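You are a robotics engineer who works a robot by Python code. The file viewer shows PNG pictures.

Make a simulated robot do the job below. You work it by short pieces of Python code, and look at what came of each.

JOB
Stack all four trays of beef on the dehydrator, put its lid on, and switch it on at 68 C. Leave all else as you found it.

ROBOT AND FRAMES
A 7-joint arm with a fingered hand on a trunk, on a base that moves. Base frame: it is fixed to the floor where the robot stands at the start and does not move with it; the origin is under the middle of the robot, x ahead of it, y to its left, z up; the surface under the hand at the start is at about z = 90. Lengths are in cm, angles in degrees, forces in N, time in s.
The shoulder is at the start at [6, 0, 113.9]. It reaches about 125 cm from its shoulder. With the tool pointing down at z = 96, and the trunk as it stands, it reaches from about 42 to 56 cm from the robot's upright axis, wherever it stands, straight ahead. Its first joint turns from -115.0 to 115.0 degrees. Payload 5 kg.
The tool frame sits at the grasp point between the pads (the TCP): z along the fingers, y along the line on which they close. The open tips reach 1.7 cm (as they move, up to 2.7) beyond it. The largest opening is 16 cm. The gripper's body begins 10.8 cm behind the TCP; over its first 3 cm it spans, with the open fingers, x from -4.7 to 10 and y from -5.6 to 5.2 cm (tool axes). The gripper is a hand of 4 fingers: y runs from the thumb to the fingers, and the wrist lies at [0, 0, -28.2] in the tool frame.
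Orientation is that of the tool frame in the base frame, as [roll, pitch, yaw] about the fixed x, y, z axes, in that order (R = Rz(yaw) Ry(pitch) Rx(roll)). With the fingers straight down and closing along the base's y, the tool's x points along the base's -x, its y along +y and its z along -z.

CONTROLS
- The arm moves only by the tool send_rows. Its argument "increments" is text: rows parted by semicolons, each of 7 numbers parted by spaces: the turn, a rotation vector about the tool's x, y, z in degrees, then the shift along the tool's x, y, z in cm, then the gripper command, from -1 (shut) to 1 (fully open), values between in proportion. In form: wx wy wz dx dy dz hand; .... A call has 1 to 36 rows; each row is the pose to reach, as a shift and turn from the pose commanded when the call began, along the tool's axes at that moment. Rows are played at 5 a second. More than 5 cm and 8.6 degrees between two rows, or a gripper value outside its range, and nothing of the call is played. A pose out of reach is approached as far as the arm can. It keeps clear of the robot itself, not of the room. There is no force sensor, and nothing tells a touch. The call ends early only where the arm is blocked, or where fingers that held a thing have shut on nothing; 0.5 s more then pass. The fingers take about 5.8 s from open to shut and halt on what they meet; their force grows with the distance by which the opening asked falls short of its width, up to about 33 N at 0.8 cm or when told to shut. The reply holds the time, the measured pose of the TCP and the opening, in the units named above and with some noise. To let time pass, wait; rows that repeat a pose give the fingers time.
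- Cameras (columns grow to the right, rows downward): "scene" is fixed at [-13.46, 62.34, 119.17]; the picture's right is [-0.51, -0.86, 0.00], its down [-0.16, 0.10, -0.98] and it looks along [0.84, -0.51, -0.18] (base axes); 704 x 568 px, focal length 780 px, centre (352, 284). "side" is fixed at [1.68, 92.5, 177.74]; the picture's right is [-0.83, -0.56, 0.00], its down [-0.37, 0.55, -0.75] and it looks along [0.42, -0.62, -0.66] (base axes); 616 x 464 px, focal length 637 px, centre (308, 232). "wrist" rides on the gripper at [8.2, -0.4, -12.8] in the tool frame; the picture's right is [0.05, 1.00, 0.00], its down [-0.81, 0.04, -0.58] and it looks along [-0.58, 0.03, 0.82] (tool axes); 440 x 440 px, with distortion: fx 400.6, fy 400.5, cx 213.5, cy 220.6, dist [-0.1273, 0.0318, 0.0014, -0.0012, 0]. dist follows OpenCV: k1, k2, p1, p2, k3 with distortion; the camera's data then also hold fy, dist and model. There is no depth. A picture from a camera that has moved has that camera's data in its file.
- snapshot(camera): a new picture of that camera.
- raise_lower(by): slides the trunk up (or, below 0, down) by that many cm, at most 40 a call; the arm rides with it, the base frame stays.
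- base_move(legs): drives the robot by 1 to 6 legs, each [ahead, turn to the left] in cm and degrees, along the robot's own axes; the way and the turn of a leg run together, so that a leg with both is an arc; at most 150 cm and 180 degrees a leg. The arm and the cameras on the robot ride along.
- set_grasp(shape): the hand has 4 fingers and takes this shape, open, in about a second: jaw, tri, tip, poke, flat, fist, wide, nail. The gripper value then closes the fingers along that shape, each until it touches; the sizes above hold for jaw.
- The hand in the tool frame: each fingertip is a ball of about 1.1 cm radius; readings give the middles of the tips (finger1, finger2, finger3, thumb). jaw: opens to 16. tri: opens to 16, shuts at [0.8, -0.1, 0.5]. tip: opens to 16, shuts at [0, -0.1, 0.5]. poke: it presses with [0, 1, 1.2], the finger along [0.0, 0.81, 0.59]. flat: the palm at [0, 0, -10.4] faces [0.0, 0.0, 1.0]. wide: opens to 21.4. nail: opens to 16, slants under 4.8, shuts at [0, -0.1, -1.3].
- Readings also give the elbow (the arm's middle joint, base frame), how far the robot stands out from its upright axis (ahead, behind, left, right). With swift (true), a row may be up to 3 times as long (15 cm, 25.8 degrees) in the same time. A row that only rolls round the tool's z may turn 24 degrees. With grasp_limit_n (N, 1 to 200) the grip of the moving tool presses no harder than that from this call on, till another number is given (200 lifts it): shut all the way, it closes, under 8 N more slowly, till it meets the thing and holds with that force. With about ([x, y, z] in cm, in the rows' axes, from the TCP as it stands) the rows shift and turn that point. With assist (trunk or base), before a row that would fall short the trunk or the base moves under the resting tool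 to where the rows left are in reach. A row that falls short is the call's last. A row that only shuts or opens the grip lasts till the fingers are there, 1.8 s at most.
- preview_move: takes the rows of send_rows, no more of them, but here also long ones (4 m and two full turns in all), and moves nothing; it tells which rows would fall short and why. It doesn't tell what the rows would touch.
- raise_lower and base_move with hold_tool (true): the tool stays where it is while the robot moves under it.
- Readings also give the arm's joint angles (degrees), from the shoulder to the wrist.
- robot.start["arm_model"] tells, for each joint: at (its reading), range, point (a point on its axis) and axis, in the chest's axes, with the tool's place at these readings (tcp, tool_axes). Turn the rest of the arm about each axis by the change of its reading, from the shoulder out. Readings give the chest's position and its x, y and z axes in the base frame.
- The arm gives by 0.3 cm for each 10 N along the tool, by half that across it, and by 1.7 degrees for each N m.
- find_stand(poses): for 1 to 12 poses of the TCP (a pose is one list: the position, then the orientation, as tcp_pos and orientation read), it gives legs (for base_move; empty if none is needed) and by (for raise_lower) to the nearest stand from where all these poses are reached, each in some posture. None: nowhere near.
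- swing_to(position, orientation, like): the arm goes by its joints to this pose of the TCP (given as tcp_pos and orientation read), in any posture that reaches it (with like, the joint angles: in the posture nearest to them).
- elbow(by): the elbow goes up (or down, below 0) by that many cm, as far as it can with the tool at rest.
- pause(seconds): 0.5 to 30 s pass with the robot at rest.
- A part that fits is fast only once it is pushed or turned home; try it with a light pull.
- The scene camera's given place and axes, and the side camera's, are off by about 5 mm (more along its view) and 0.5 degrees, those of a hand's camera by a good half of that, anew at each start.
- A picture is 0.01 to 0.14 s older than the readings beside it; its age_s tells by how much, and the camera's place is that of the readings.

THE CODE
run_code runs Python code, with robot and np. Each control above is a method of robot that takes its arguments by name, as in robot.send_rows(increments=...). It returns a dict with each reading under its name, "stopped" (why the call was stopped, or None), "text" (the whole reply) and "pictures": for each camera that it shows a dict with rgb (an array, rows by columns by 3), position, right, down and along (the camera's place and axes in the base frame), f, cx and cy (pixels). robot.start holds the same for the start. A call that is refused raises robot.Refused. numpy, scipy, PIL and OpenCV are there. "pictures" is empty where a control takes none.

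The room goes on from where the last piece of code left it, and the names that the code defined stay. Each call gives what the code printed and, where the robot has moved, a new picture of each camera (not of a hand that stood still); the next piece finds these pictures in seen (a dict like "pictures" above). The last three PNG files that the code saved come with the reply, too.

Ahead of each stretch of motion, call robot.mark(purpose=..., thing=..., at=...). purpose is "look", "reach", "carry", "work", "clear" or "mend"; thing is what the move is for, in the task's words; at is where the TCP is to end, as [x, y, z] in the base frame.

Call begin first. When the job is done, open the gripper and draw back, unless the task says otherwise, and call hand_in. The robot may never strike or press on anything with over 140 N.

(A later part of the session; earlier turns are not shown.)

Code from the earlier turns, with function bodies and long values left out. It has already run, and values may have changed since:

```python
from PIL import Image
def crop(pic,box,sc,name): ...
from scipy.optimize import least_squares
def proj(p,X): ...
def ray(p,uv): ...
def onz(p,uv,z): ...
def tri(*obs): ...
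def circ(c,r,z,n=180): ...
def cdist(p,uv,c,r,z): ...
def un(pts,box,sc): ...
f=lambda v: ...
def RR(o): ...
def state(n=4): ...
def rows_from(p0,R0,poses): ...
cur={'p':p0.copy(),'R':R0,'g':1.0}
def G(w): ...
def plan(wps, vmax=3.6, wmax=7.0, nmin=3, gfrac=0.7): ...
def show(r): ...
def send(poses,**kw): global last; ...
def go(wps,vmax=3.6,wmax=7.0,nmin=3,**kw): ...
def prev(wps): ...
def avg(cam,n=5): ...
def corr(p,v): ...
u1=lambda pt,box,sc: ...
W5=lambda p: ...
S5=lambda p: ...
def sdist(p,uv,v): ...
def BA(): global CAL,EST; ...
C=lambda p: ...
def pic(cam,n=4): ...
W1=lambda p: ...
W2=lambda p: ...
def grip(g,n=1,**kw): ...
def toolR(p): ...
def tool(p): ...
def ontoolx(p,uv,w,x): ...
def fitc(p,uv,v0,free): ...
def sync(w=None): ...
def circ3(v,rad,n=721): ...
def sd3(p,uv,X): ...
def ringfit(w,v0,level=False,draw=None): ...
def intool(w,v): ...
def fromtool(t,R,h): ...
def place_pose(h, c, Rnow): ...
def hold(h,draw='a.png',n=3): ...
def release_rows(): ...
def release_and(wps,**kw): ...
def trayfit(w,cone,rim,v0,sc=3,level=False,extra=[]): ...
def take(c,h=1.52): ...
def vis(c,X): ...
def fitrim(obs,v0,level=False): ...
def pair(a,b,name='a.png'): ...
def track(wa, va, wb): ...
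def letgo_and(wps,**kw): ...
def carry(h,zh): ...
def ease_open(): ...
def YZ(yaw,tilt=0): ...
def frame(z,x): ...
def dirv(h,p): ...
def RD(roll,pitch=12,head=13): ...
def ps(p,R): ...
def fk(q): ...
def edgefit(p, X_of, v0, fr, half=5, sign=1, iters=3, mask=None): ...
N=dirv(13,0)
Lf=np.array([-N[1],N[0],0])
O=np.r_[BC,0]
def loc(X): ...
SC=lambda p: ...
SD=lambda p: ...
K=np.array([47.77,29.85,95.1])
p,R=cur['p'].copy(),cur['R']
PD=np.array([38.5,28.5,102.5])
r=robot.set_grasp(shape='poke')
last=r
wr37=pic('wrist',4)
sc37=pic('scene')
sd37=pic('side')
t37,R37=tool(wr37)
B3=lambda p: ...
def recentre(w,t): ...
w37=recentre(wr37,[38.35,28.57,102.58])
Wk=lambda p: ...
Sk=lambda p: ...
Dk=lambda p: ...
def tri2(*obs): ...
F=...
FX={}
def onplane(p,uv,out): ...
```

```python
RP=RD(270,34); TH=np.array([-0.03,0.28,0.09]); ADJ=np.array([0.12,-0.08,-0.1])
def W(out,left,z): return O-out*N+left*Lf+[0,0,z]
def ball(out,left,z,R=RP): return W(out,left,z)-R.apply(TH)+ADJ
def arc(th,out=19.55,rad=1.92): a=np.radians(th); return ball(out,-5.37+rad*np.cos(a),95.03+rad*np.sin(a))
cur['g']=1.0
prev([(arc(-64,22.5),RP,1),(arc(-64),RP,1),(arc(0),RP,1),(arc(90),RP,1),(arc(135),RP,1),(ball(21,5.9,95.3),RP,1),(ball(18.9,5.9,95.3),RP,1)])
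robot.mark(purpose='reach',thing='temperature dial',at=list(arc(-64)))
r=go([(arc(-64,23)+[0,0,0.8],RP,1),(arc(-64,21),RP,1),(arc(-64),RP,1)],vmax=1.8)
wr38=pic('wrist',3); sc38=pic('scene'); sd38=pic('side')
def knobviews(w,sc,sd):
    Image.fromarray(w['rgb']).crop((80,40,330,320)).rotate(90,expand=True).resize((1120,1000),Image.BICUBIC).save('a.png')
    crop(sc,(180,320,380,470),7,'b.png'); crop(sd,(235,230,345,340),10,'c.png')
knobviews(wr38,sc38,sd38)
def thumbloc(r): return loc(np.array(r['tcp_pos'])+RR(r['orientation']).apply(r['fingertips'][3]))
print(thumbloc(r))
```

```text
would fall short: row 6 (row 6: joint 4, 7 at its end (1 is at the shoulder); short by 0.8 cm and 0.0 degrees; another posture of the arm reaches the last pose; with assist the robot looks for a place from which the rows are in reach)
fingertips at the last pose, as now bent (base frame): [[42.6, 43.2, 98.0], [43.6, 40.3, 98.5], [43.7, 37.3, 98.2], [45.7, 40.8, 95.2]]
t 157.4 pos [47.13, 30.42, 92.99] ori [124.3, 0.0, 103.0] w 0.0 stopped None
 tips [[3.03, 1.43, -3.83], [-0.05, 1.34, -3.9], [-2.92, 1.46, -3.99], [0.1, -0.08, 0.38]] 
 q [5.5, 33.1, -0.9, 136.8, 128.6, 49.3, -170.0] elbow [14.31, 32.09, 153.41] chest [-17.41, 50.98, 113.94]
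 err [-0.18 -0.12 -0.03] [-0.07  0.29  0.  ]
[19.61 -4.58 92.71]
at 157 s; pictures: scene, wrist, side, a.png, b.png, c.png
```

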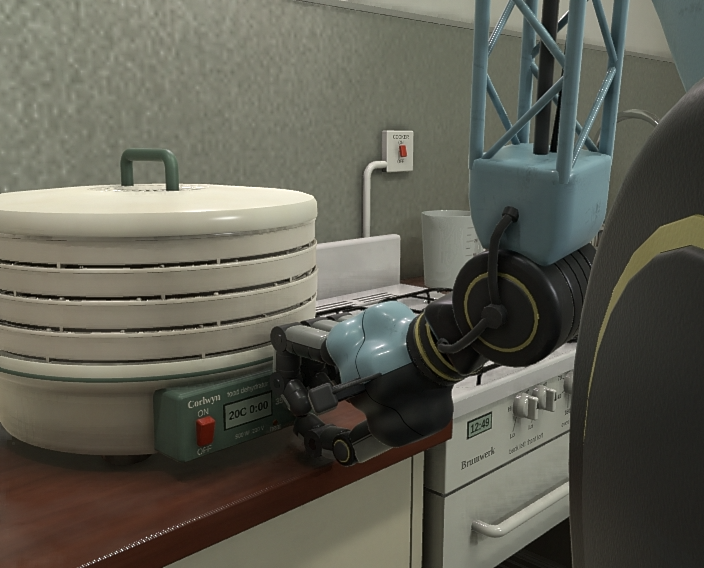

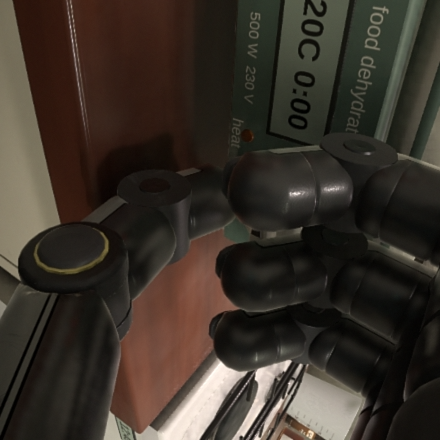

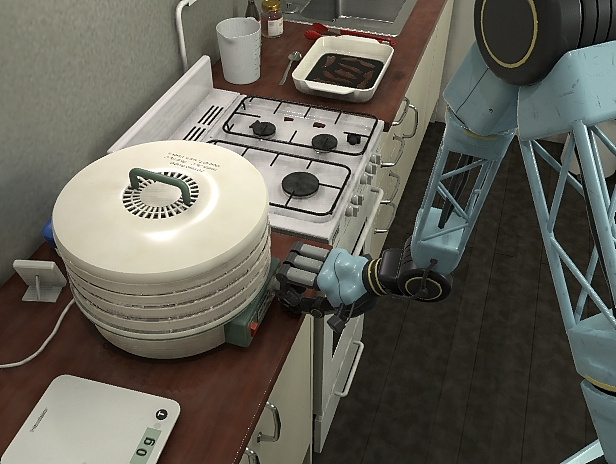

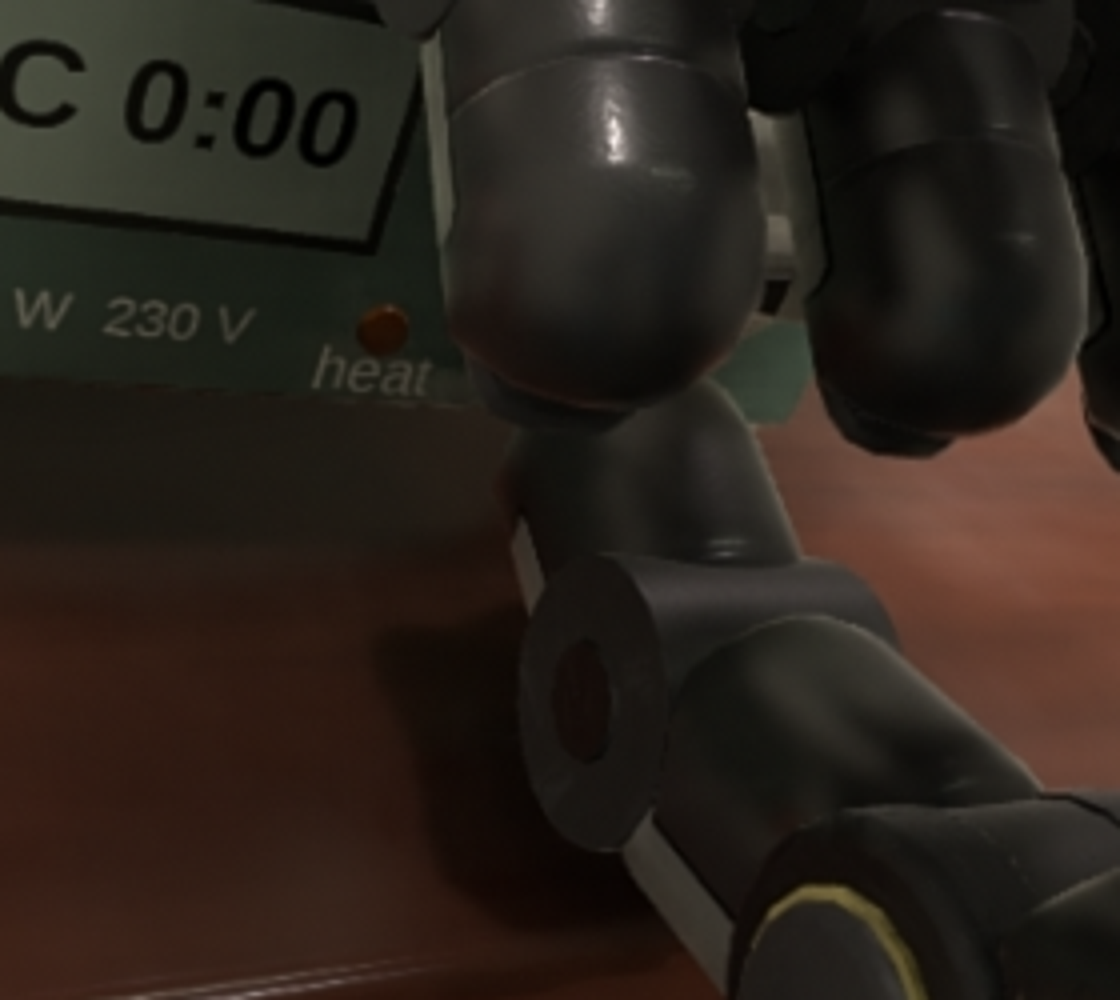

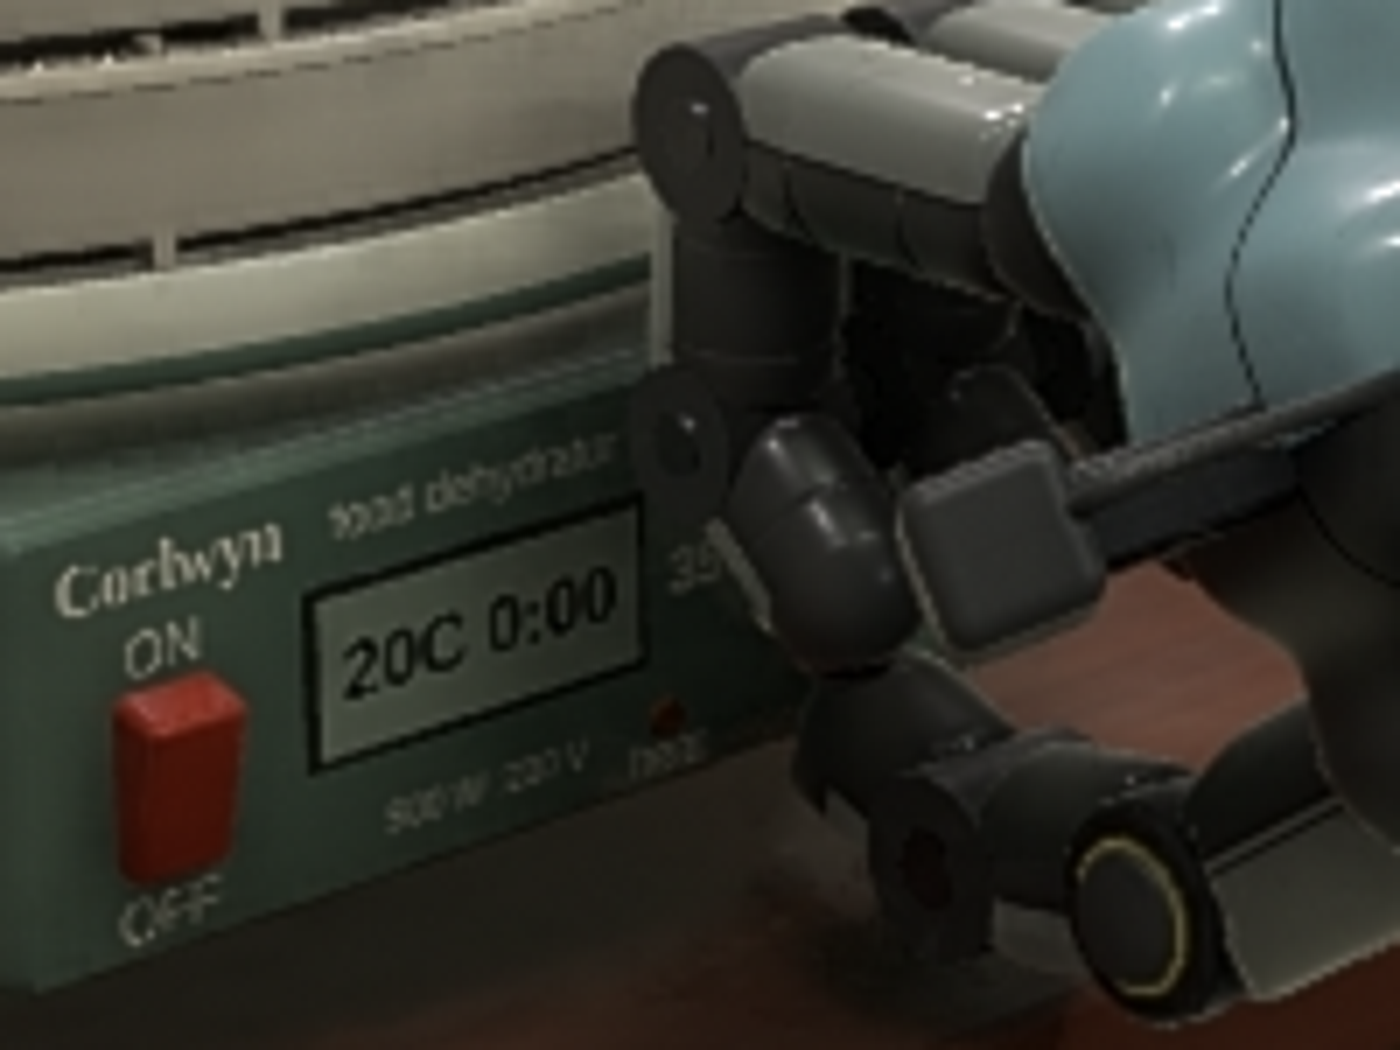

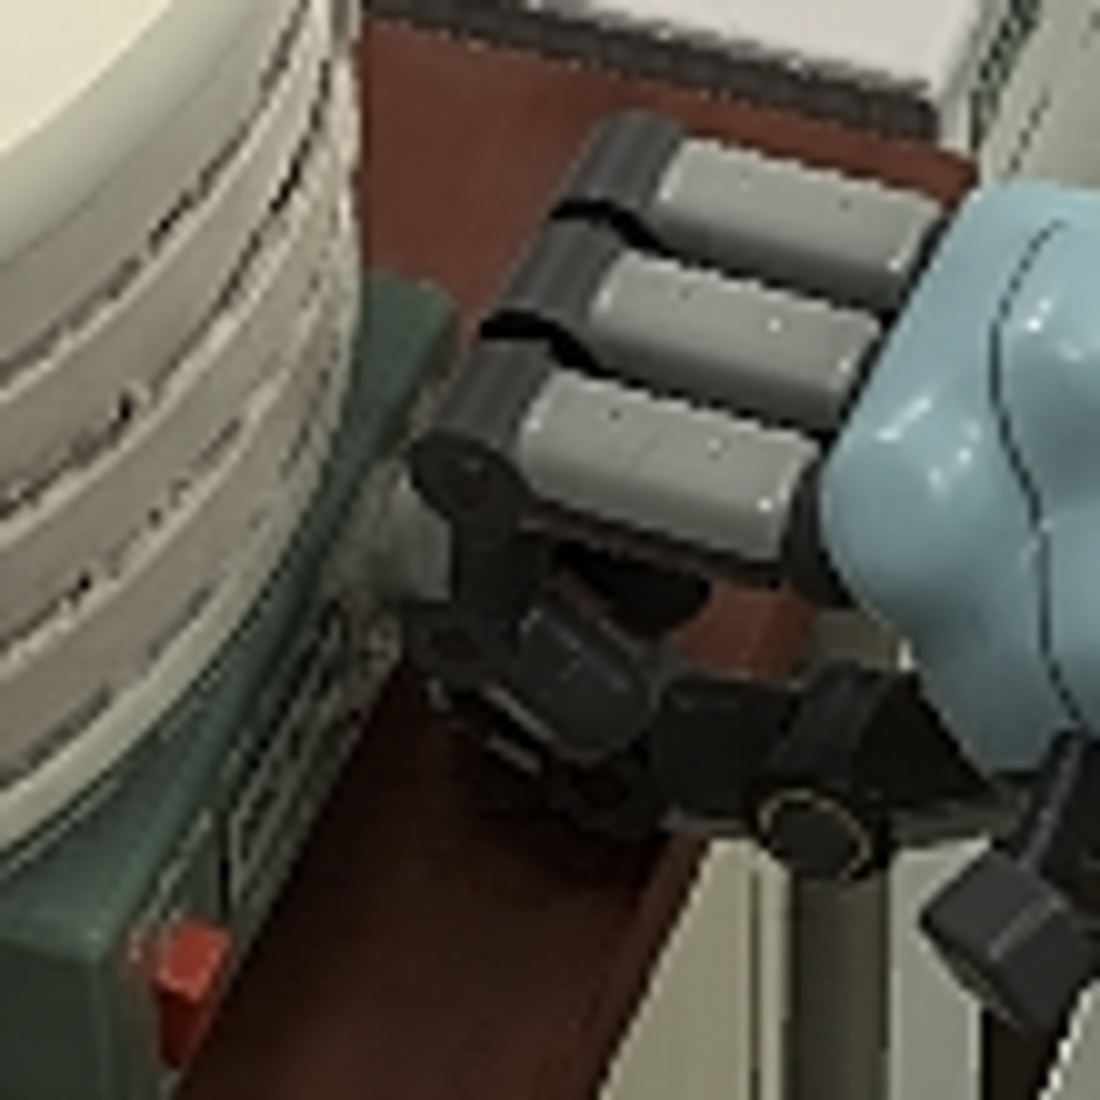

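```python
A_=lambda p:np.array([330-(p[1]+.5)/4-.5,40+(p[0]+.5)/4-.5])
c38=C(wr38); t38,R38=tool(wr38)
ob=[(FX['lamp'],A_((383,330))),(FX['dispBR'],A_((378,255)))]
for X,uv in ob: print(proj(c38,X),uv)
TH=np.array([0.03,-0.06,0.4]); print(loc(t38+R38.apply(TH)),t38,cur['p'])
print((proj(C(sc38),[t38+R38.apply(TH),t38+R38.apply(last['fingertips'][0])])-[180,320]+.5)*7)
print('k1',ontoolx(sc38,u1((922,868),(180,320),7),wr38,1.35))
```

```text
[[253.71 135.84]] [246.88 135.38]
[[272.99 132.97]] [265.62 134.12]
[19.62 -4.55 92.65] [47.07 30.51 92.93] [47.31 30.54 93.02]
[[892.76 764.53]
 [847.8  607.03]]
k1 [ 1.35 -1.63 -1.08]
at 157 s; pictures: none, as the robot has not moved
```

```python
ADJ=0.22*N+[0,0,-0.17]
def arcR(th,R,out=19.52,rad=1.92): a=np.radians(th); return ball(out,-5.38+rad*np.cos(a),95.02+rad*np.sin(a),R)
ths=np.r_[-64,-55,np.linspace(-45,120,15),127]; rolls=np.minimum(280,270+np.arange(1,len(ths)+1)*1.5)
rows=[(arcR(t_,RD(ro,34)),RD(ro,34),1.0) for t_,ro in zip(ths,rolls)]
robot.mark(purpose='work',thing='temperature dial',at=list(rows[-1][0]))
r=send(rows); print(thumbloc(r))
wr39=pic('wrist',3); sc39=pic('scene'); sd39=pic('side'); knobviews(wr39,sc39,sd39)
```

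```text
t 161.4 pos [47.59, 28.44, 96.6] ori [124.4, -8.3, 97.2] w 0.0 stopped None
 tips [[3.03, 1.43, -3.83], [-0.05, 1.34, -3.9], [-2.92, 1.46, -3.99], [-0.07, 0.16, 0.3]] 
 q [8.9, 28.9, 0.8, 135.3, 122.7, 45.9, -154.1] elbow [10.52, 32.42, 155.48] chest [-17.43, 50.98, 113.95]
 err [-0.24 -0.19 -0.05] [ 0.02 -0.   -0.17]
[19.55 -6.81 96.55]
at 161 s; pictures: scene, wrist, side, a.png, b.png, c.png
```

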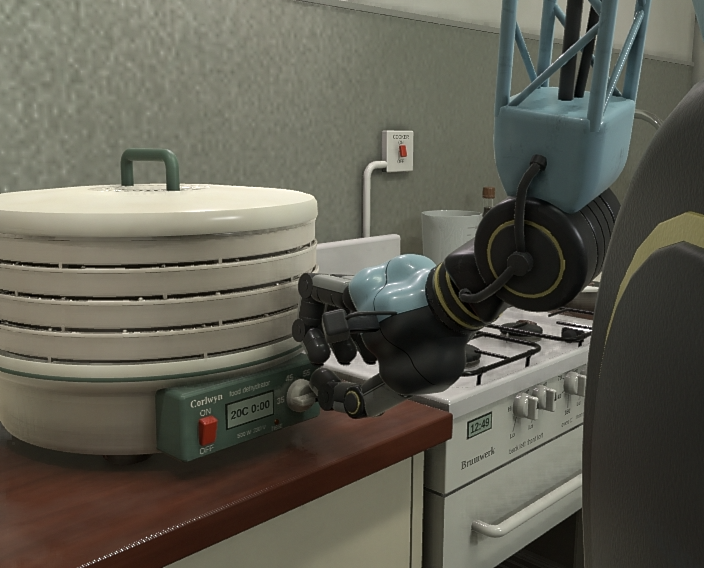

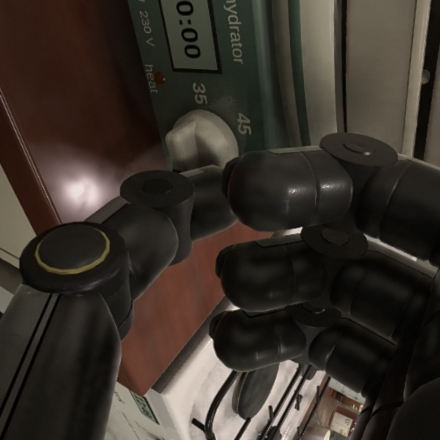

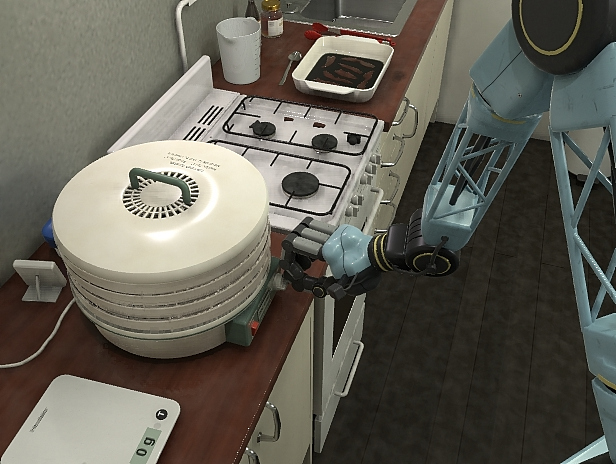

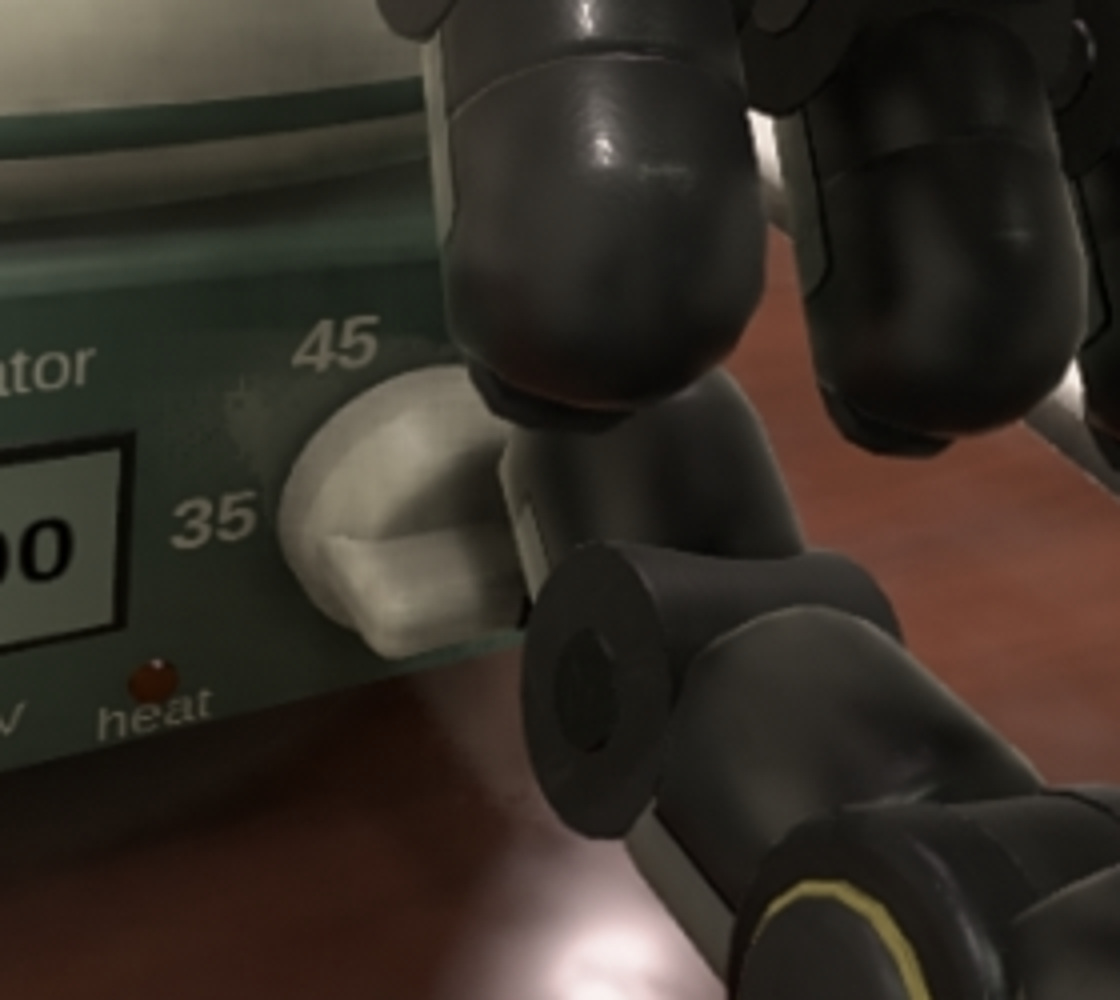

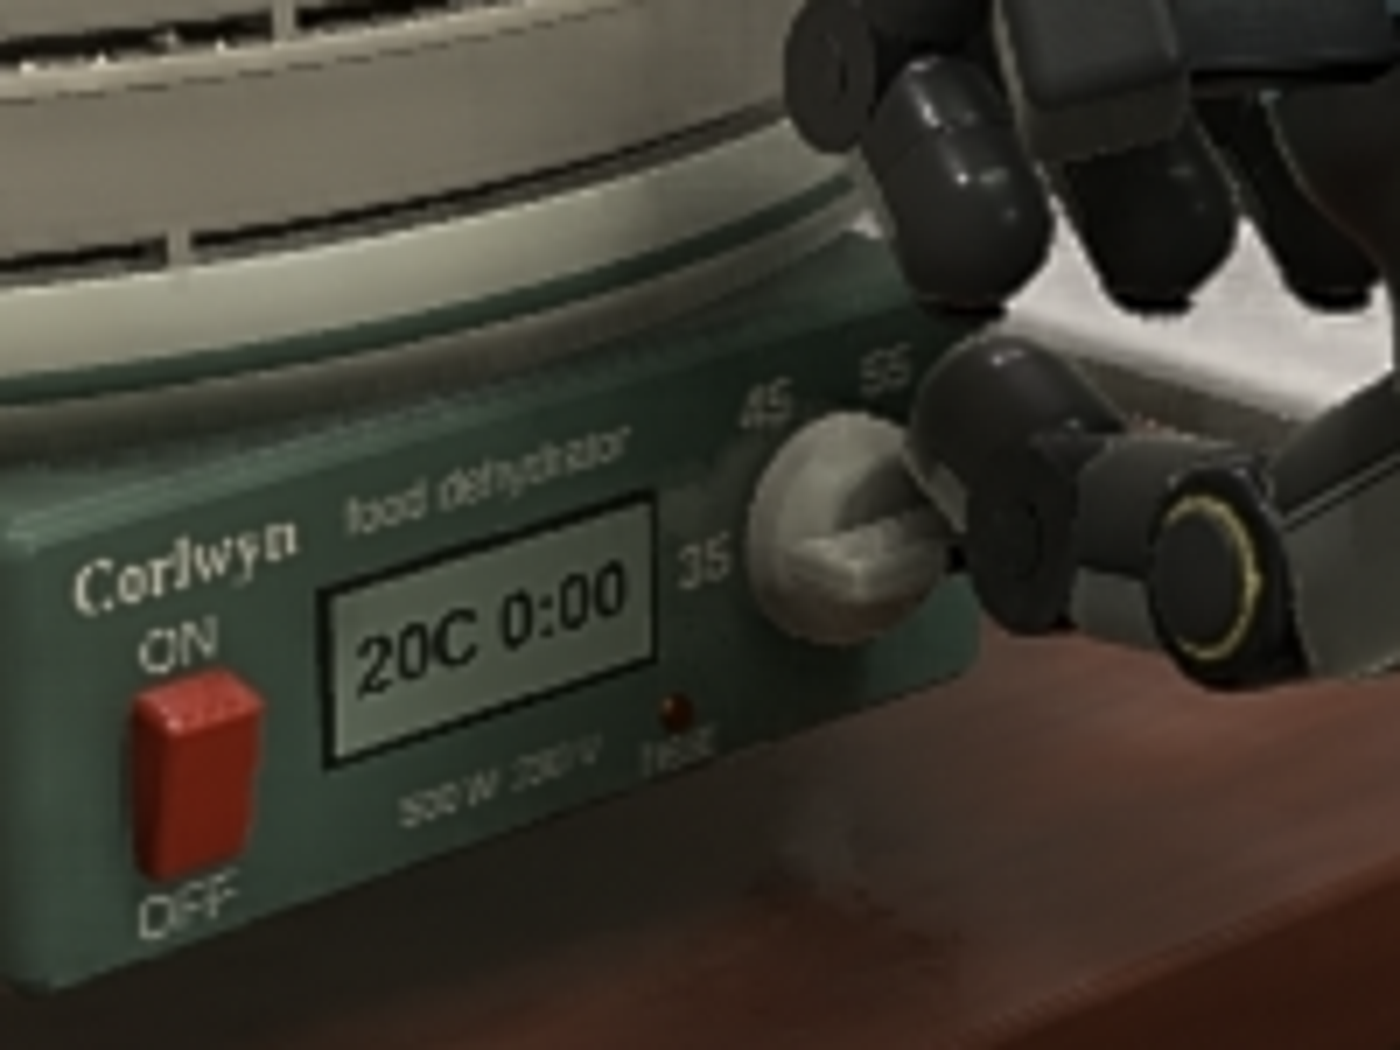

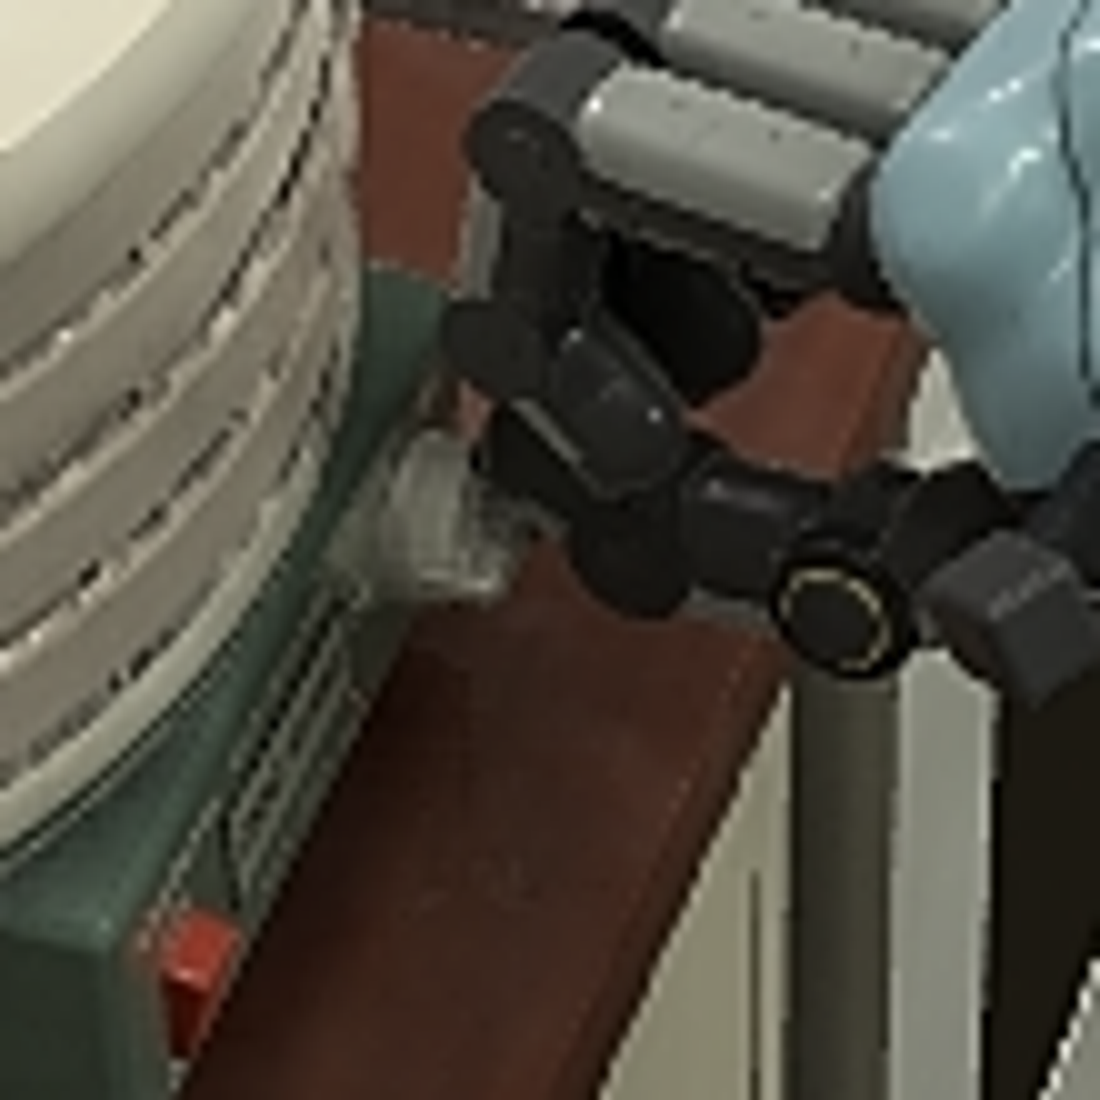

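```python
S7=lambda p:(C(sc39),u1(p,(180,320),7)); D10=lambda p:(C(sd39),u1(p,(235,230),10))
for n,a_,b_ in(('top-front-left',(172,732),(208,980)),('top-front-right',(262,705),(238,925))):
    X,e=tri2(S7(a_),D10(b_)); print(n,loc(X),e)
print('back top',onplane(*S7((135,698)),17.4),'back bottom',onplane(*S7((138,865)),17.55),'front bottom',onplane(*S7((165,880)),17.9),onplane(*S7((245,852)),17.9))
for hd,pt in((13,34),(20,30),(24,28),(28,26)):
    R_=RD(280,pt,hd); print(hd,pt); prev([(ball(22,-6,97.2,cur['R']),cur['R'],1),(ball(20.8,5.6,95.3,R_),R_,1),(ball(18.8,5.6,95.3,R_),R_,1)])
    print([np.round(-(R_.apply(np.array(k)-TH)@N),2) for k in([4.2,3.8,-3],[-4.2,3.8,-3],[4.2,7,-5.5],[-4.2,7,-5.5])])
```

```text
top-front-left [18.28  5.68 95.43] [ 0.29 -0.19 -0.42  0.56]
top-front-right [18.26  4.38 95.43] [ 0.2  -0.13 -0.28  0.37]
back top [17.4   5.66 95.6 ] back bottom [17.55  5.79 93.53] front bottom [17.9   5.64 93.4 ] [17.9   4.48 93.44]
13 34
every row is in reach
fingertips at the last pose, as now bent (base frame): [[43.0, 42.7, 99.2], [43.3, 39.7, 98.7], [43.6, 36.8, 98.4], [46.0, 40.6, 95.3]]
[np.float64(0.29), np.float64(1.1), np.float64(0.6), np.float64(1.41)]
20 30
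every row is in reach
fingertips at the last pose, as now bent (base frame): [[42.5, 42.2, 99.0], [43.2, 39.4, 98.5], [43.9, 36.5, 98.1], [46.0, 40.6, 95.3]]
[np.float64(1.1), np.float64(0.81), np.float64(1.61), np.float64(1.33)]
24 28
every row is in reach
fingertips at the last pose, as now bent (base frame): [[42.2, 41.9, 98.9], [43.2, 39.1, 98.4], [44.1, 36.3, 98.0], [46.0, 40.6, 95.3]]
[np.float64(1.52), np.float64(0.61), np.float64(2.13), np.float64(1.22)]
28 26
every row is in reach
fingertips at the last pose, as now bent (base frame): [[42.1, 41.6, 98.8], [43.2, 38.9, 98.3], [44.3, 36.1, 97.9], [46.0, 40.6, 95.3]]
[np.float64(1.92), np.float64(0.4), np.float64(2.62), np.float64(1.09)]
at 161 s; pictures: scene, wrist, side
```

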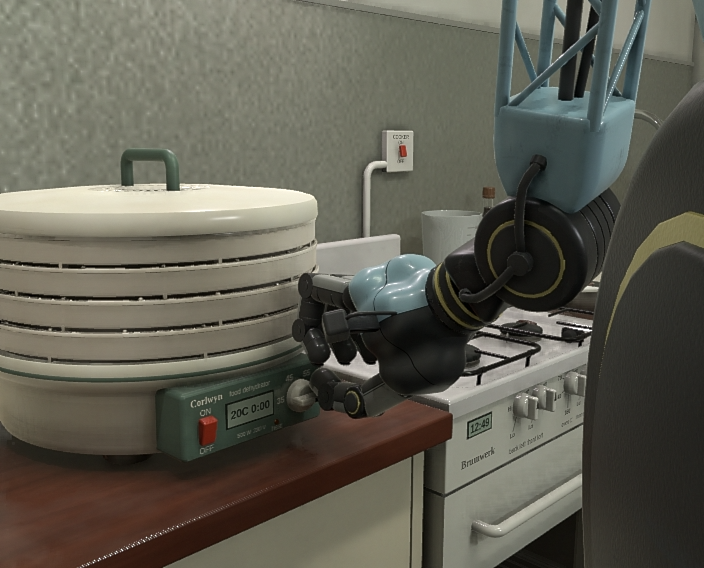

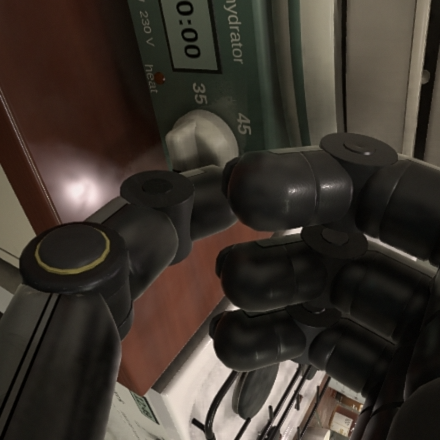

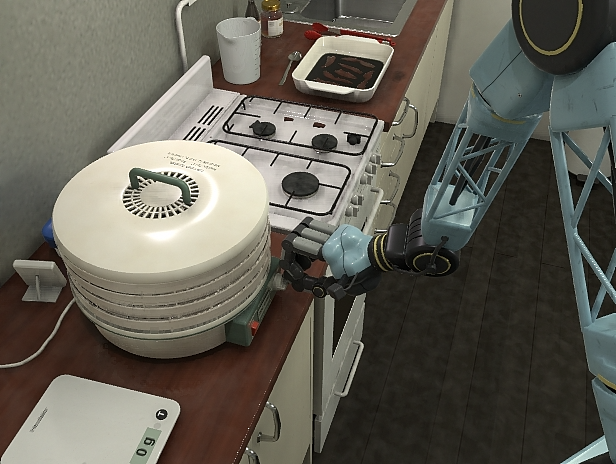

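```python
R_=cur['R']; pp=ball(22.3,-6.2,97.2,R_)
robot.mark(purpose='clear',thing='temperature dial',at=list(pp))
r=go([(pp,R_,1)],vmax=1.6)
wr40=pic('wrist',3); sc40=pic('scene',6); sd40=pic('side'); knobviews(wr40,sc40,sd40)
```

```text
t 162.9 pos [44.88, 28.27, 97.3] ori [124.4, -8.2, 97.2] w 0.0 stopped None
 tips [[3.03, 1.43, -3.83], [-0.05, 1.34, -3.9], [-2.92, 1.46, -3.99], [-0.04, -0.06, 0.41]] 
 q [10.2, 27.0, -0.2, 138.2, 121.0, 47.3, -154.6] elbow [9.05, 32.67, 156.56] chest [-17.4, 50.97, 113.94]
 err [-0.17 -0.07  0.  ] [-0.08 -0.02 -0.17]
at 163 s; pictures: scene, wrist, side, a.png, b.png, c.png
```

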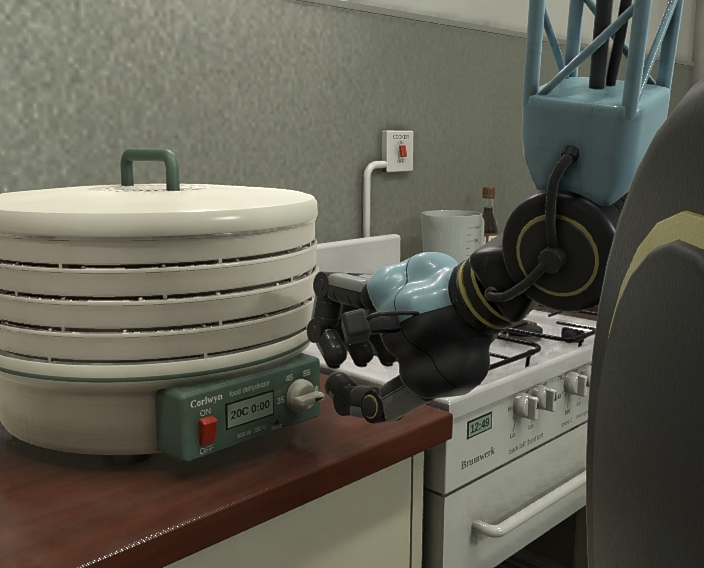

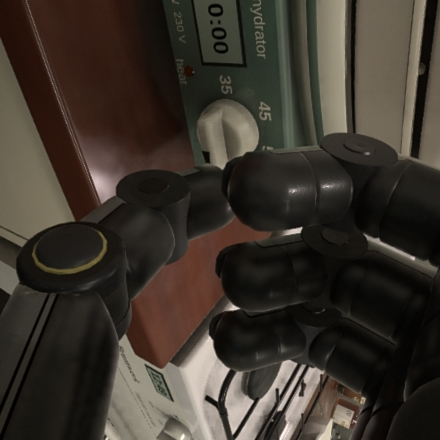

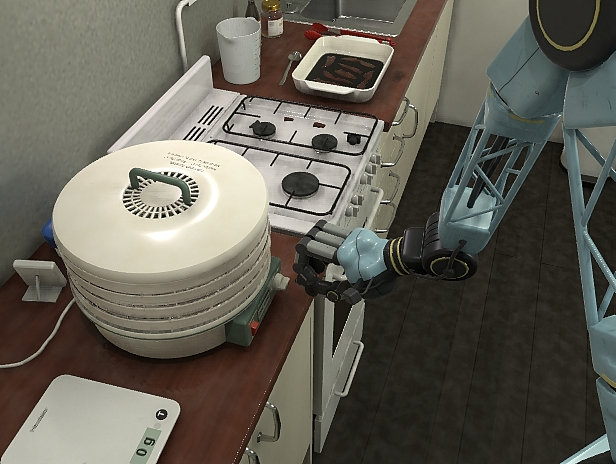

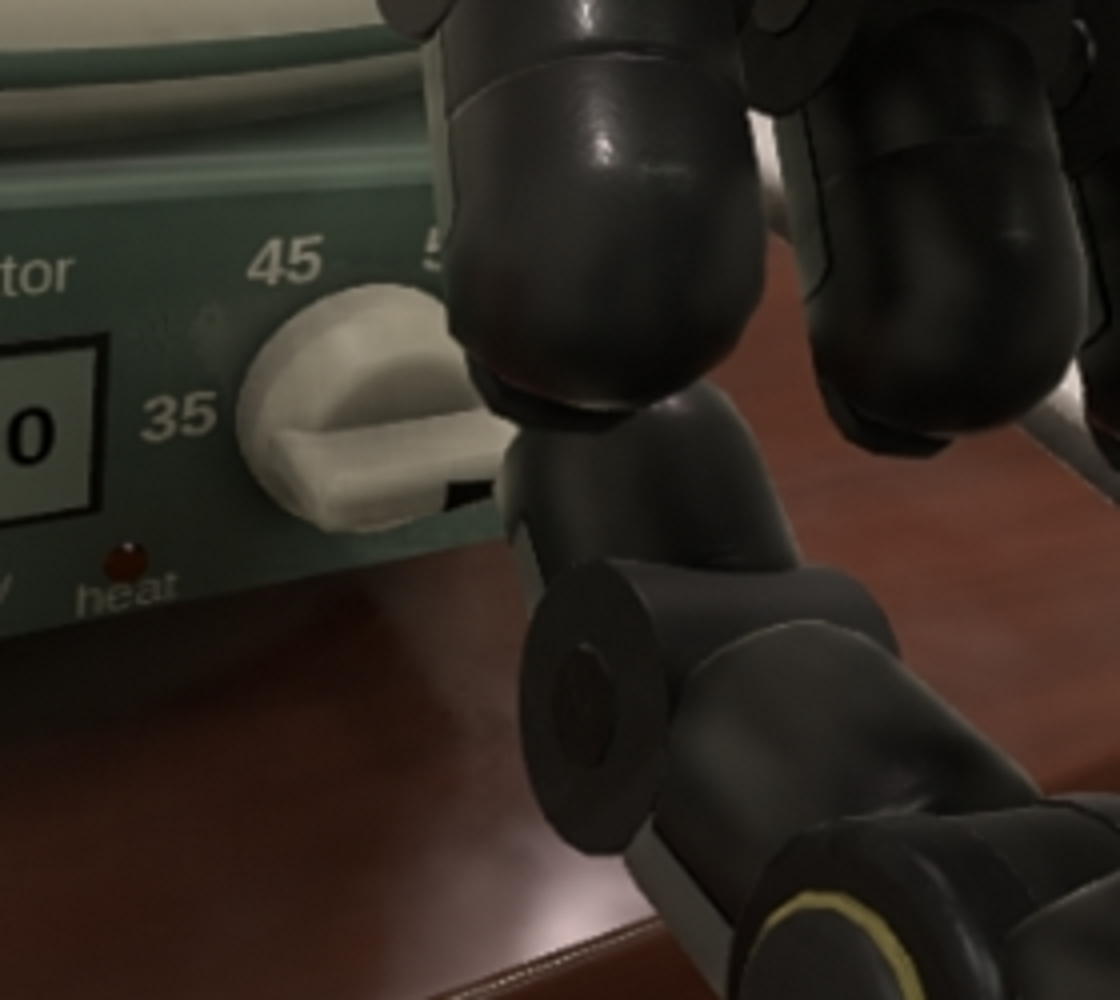

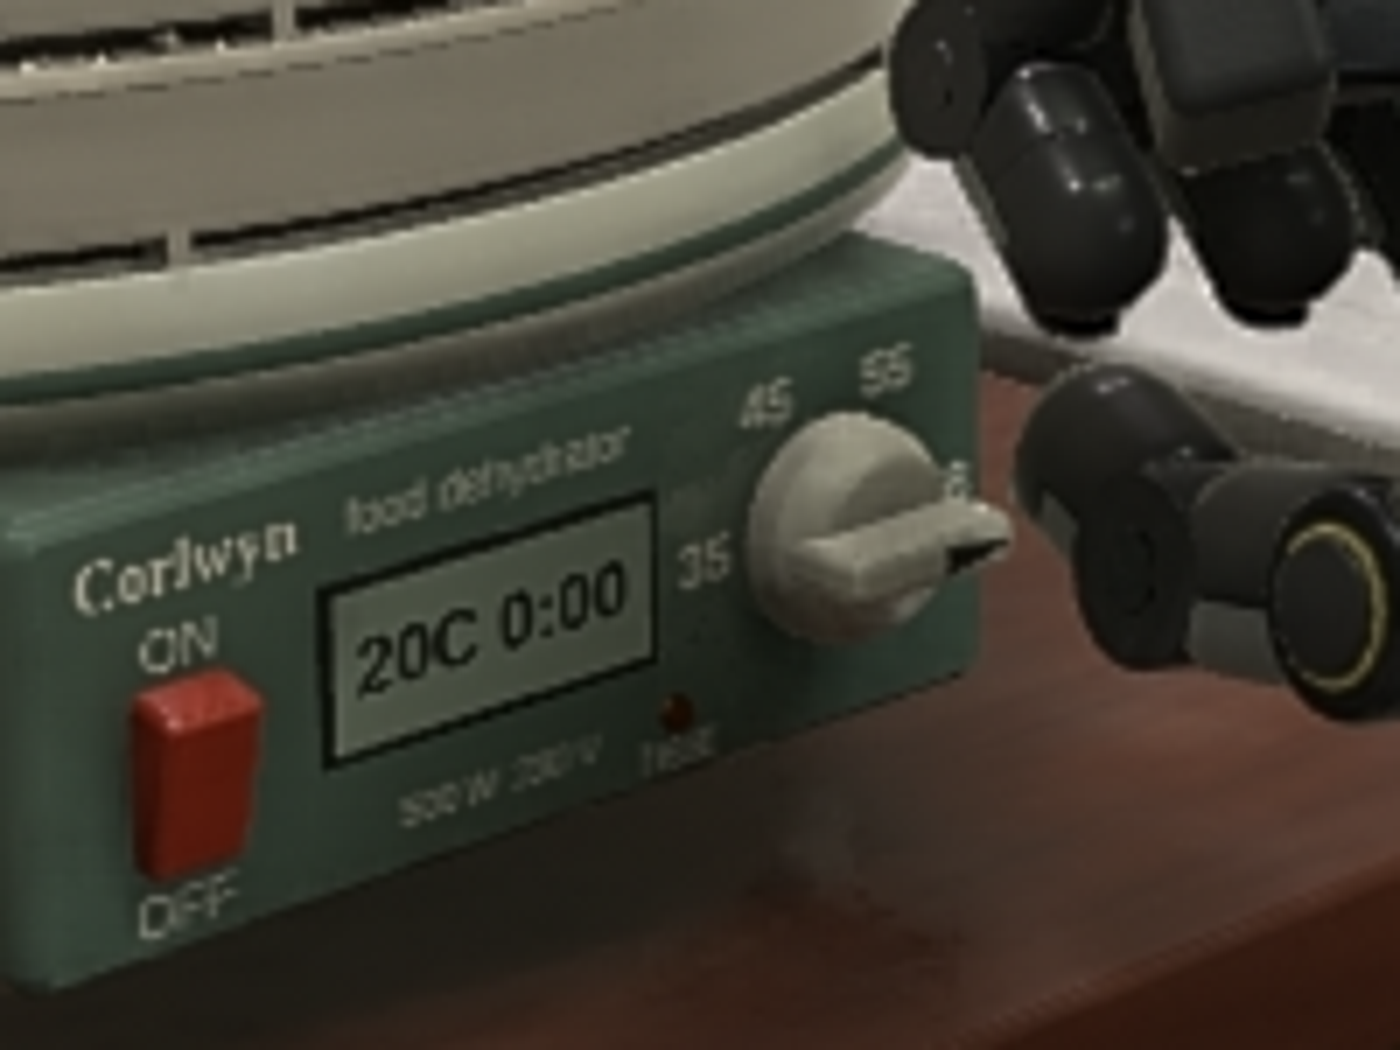

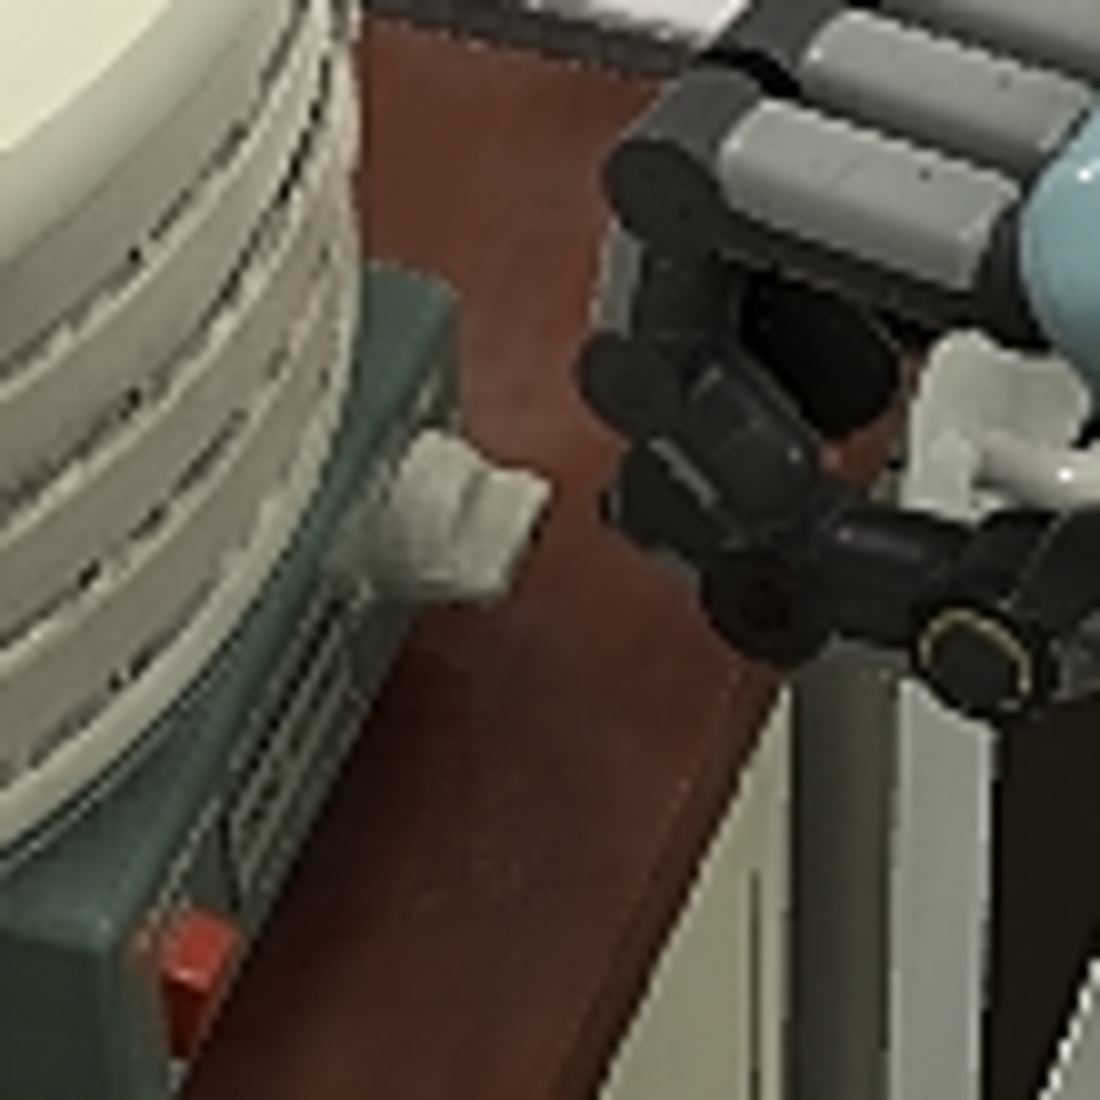

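```python
a1=onplane(C(wr40),A_((320,432)),18.45); a2=onplane(C(wr40),A_((480,410)),18.45); print(a1,a2,'bar slope deg',np.degrees(np.arctan2(a2[2]-a1[2],a1[1]-a2[1])))
RK=RD(280,29,18)
robot.mark(purpose='reach',thing='on/off switch',at=list(ball(20.3,5.08,95.2,RK)))
r=go([(ball(21.6,3.5,95.5,RK),RK,1),(ball(20.3,5.08,95.2,RK),RK,1)],vmax=2.2)
print(thumbloc(r)); assert np.linalg.norm(thumbloc(r)-[20.3,5.08,95.1])<0.5
robot.mark(purpose='work',thing='on/off switch',at=list(ball(18.9,5.08,95.2,RK)))
r=send([(ball(o_,5.08,95.2,RK),RK,1) for o_ in(19.9,19.5,19.2,18.9)]); print(thumbloc(r))
wr41=pic('wrist',2); sc41=pic('scene',2); sd41=pic('side',2); knobviews(wr41,sc41,sd41); crop(sc41,(140,330,340,480),7,'b.png'); crop(sd41,(215,260,325,370),10,'c.png')
```

```text
[18.45 -4.61 95.23] [18.45 -6.64 95.25] bar slope deg 0.7131434744094596
t 165.2 pos [44.34, 39.84, 95.21] ori [119.4, -8.4, 103.0] w 0.0 stopped None
 tips [[3.03, 1.43, -3.83], [-0.05, 1.34, -3.9], [-2.92, 1.46, -3.99], [-0.04, -0.06, 0.41]] 
 q [3.7, 30.8, 3.9, 145.5, 135.0, 56.9, -168.8] elbow [13.54, 34.3, 154.52] chest [-17.38, 51.1, 113.88]
 err [-0.11  0.1  -0.06] [-0.33 -0.05 -0.11]
[20.15  5.13 94.95]
t 166.4 pos [45.08, 40.0, 95.51] ori [119.5, -8.5, 103.0] w 0.0 stopped None
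 tips [[3.03, 1.43, -3.83], [-0.05, 1.34, -3.9], [-2.92, 1.46, -3.99], [-0.04, -0.06, 0.41]] 
 q [3.0, 30.7, 4.2, 144.5, 135.3, 55.7, -168.0] elbow [13.52, 34.51, 154.8] chest [-17.45, 50.93, 113.9]
 err [-0.73 -0.06  0.24] [-0.26  0.07 -0.09]
[19.4   5.12 95.25]
at 169 s; pictures: scene, wrist, side, a.png, b.png, c.png
```

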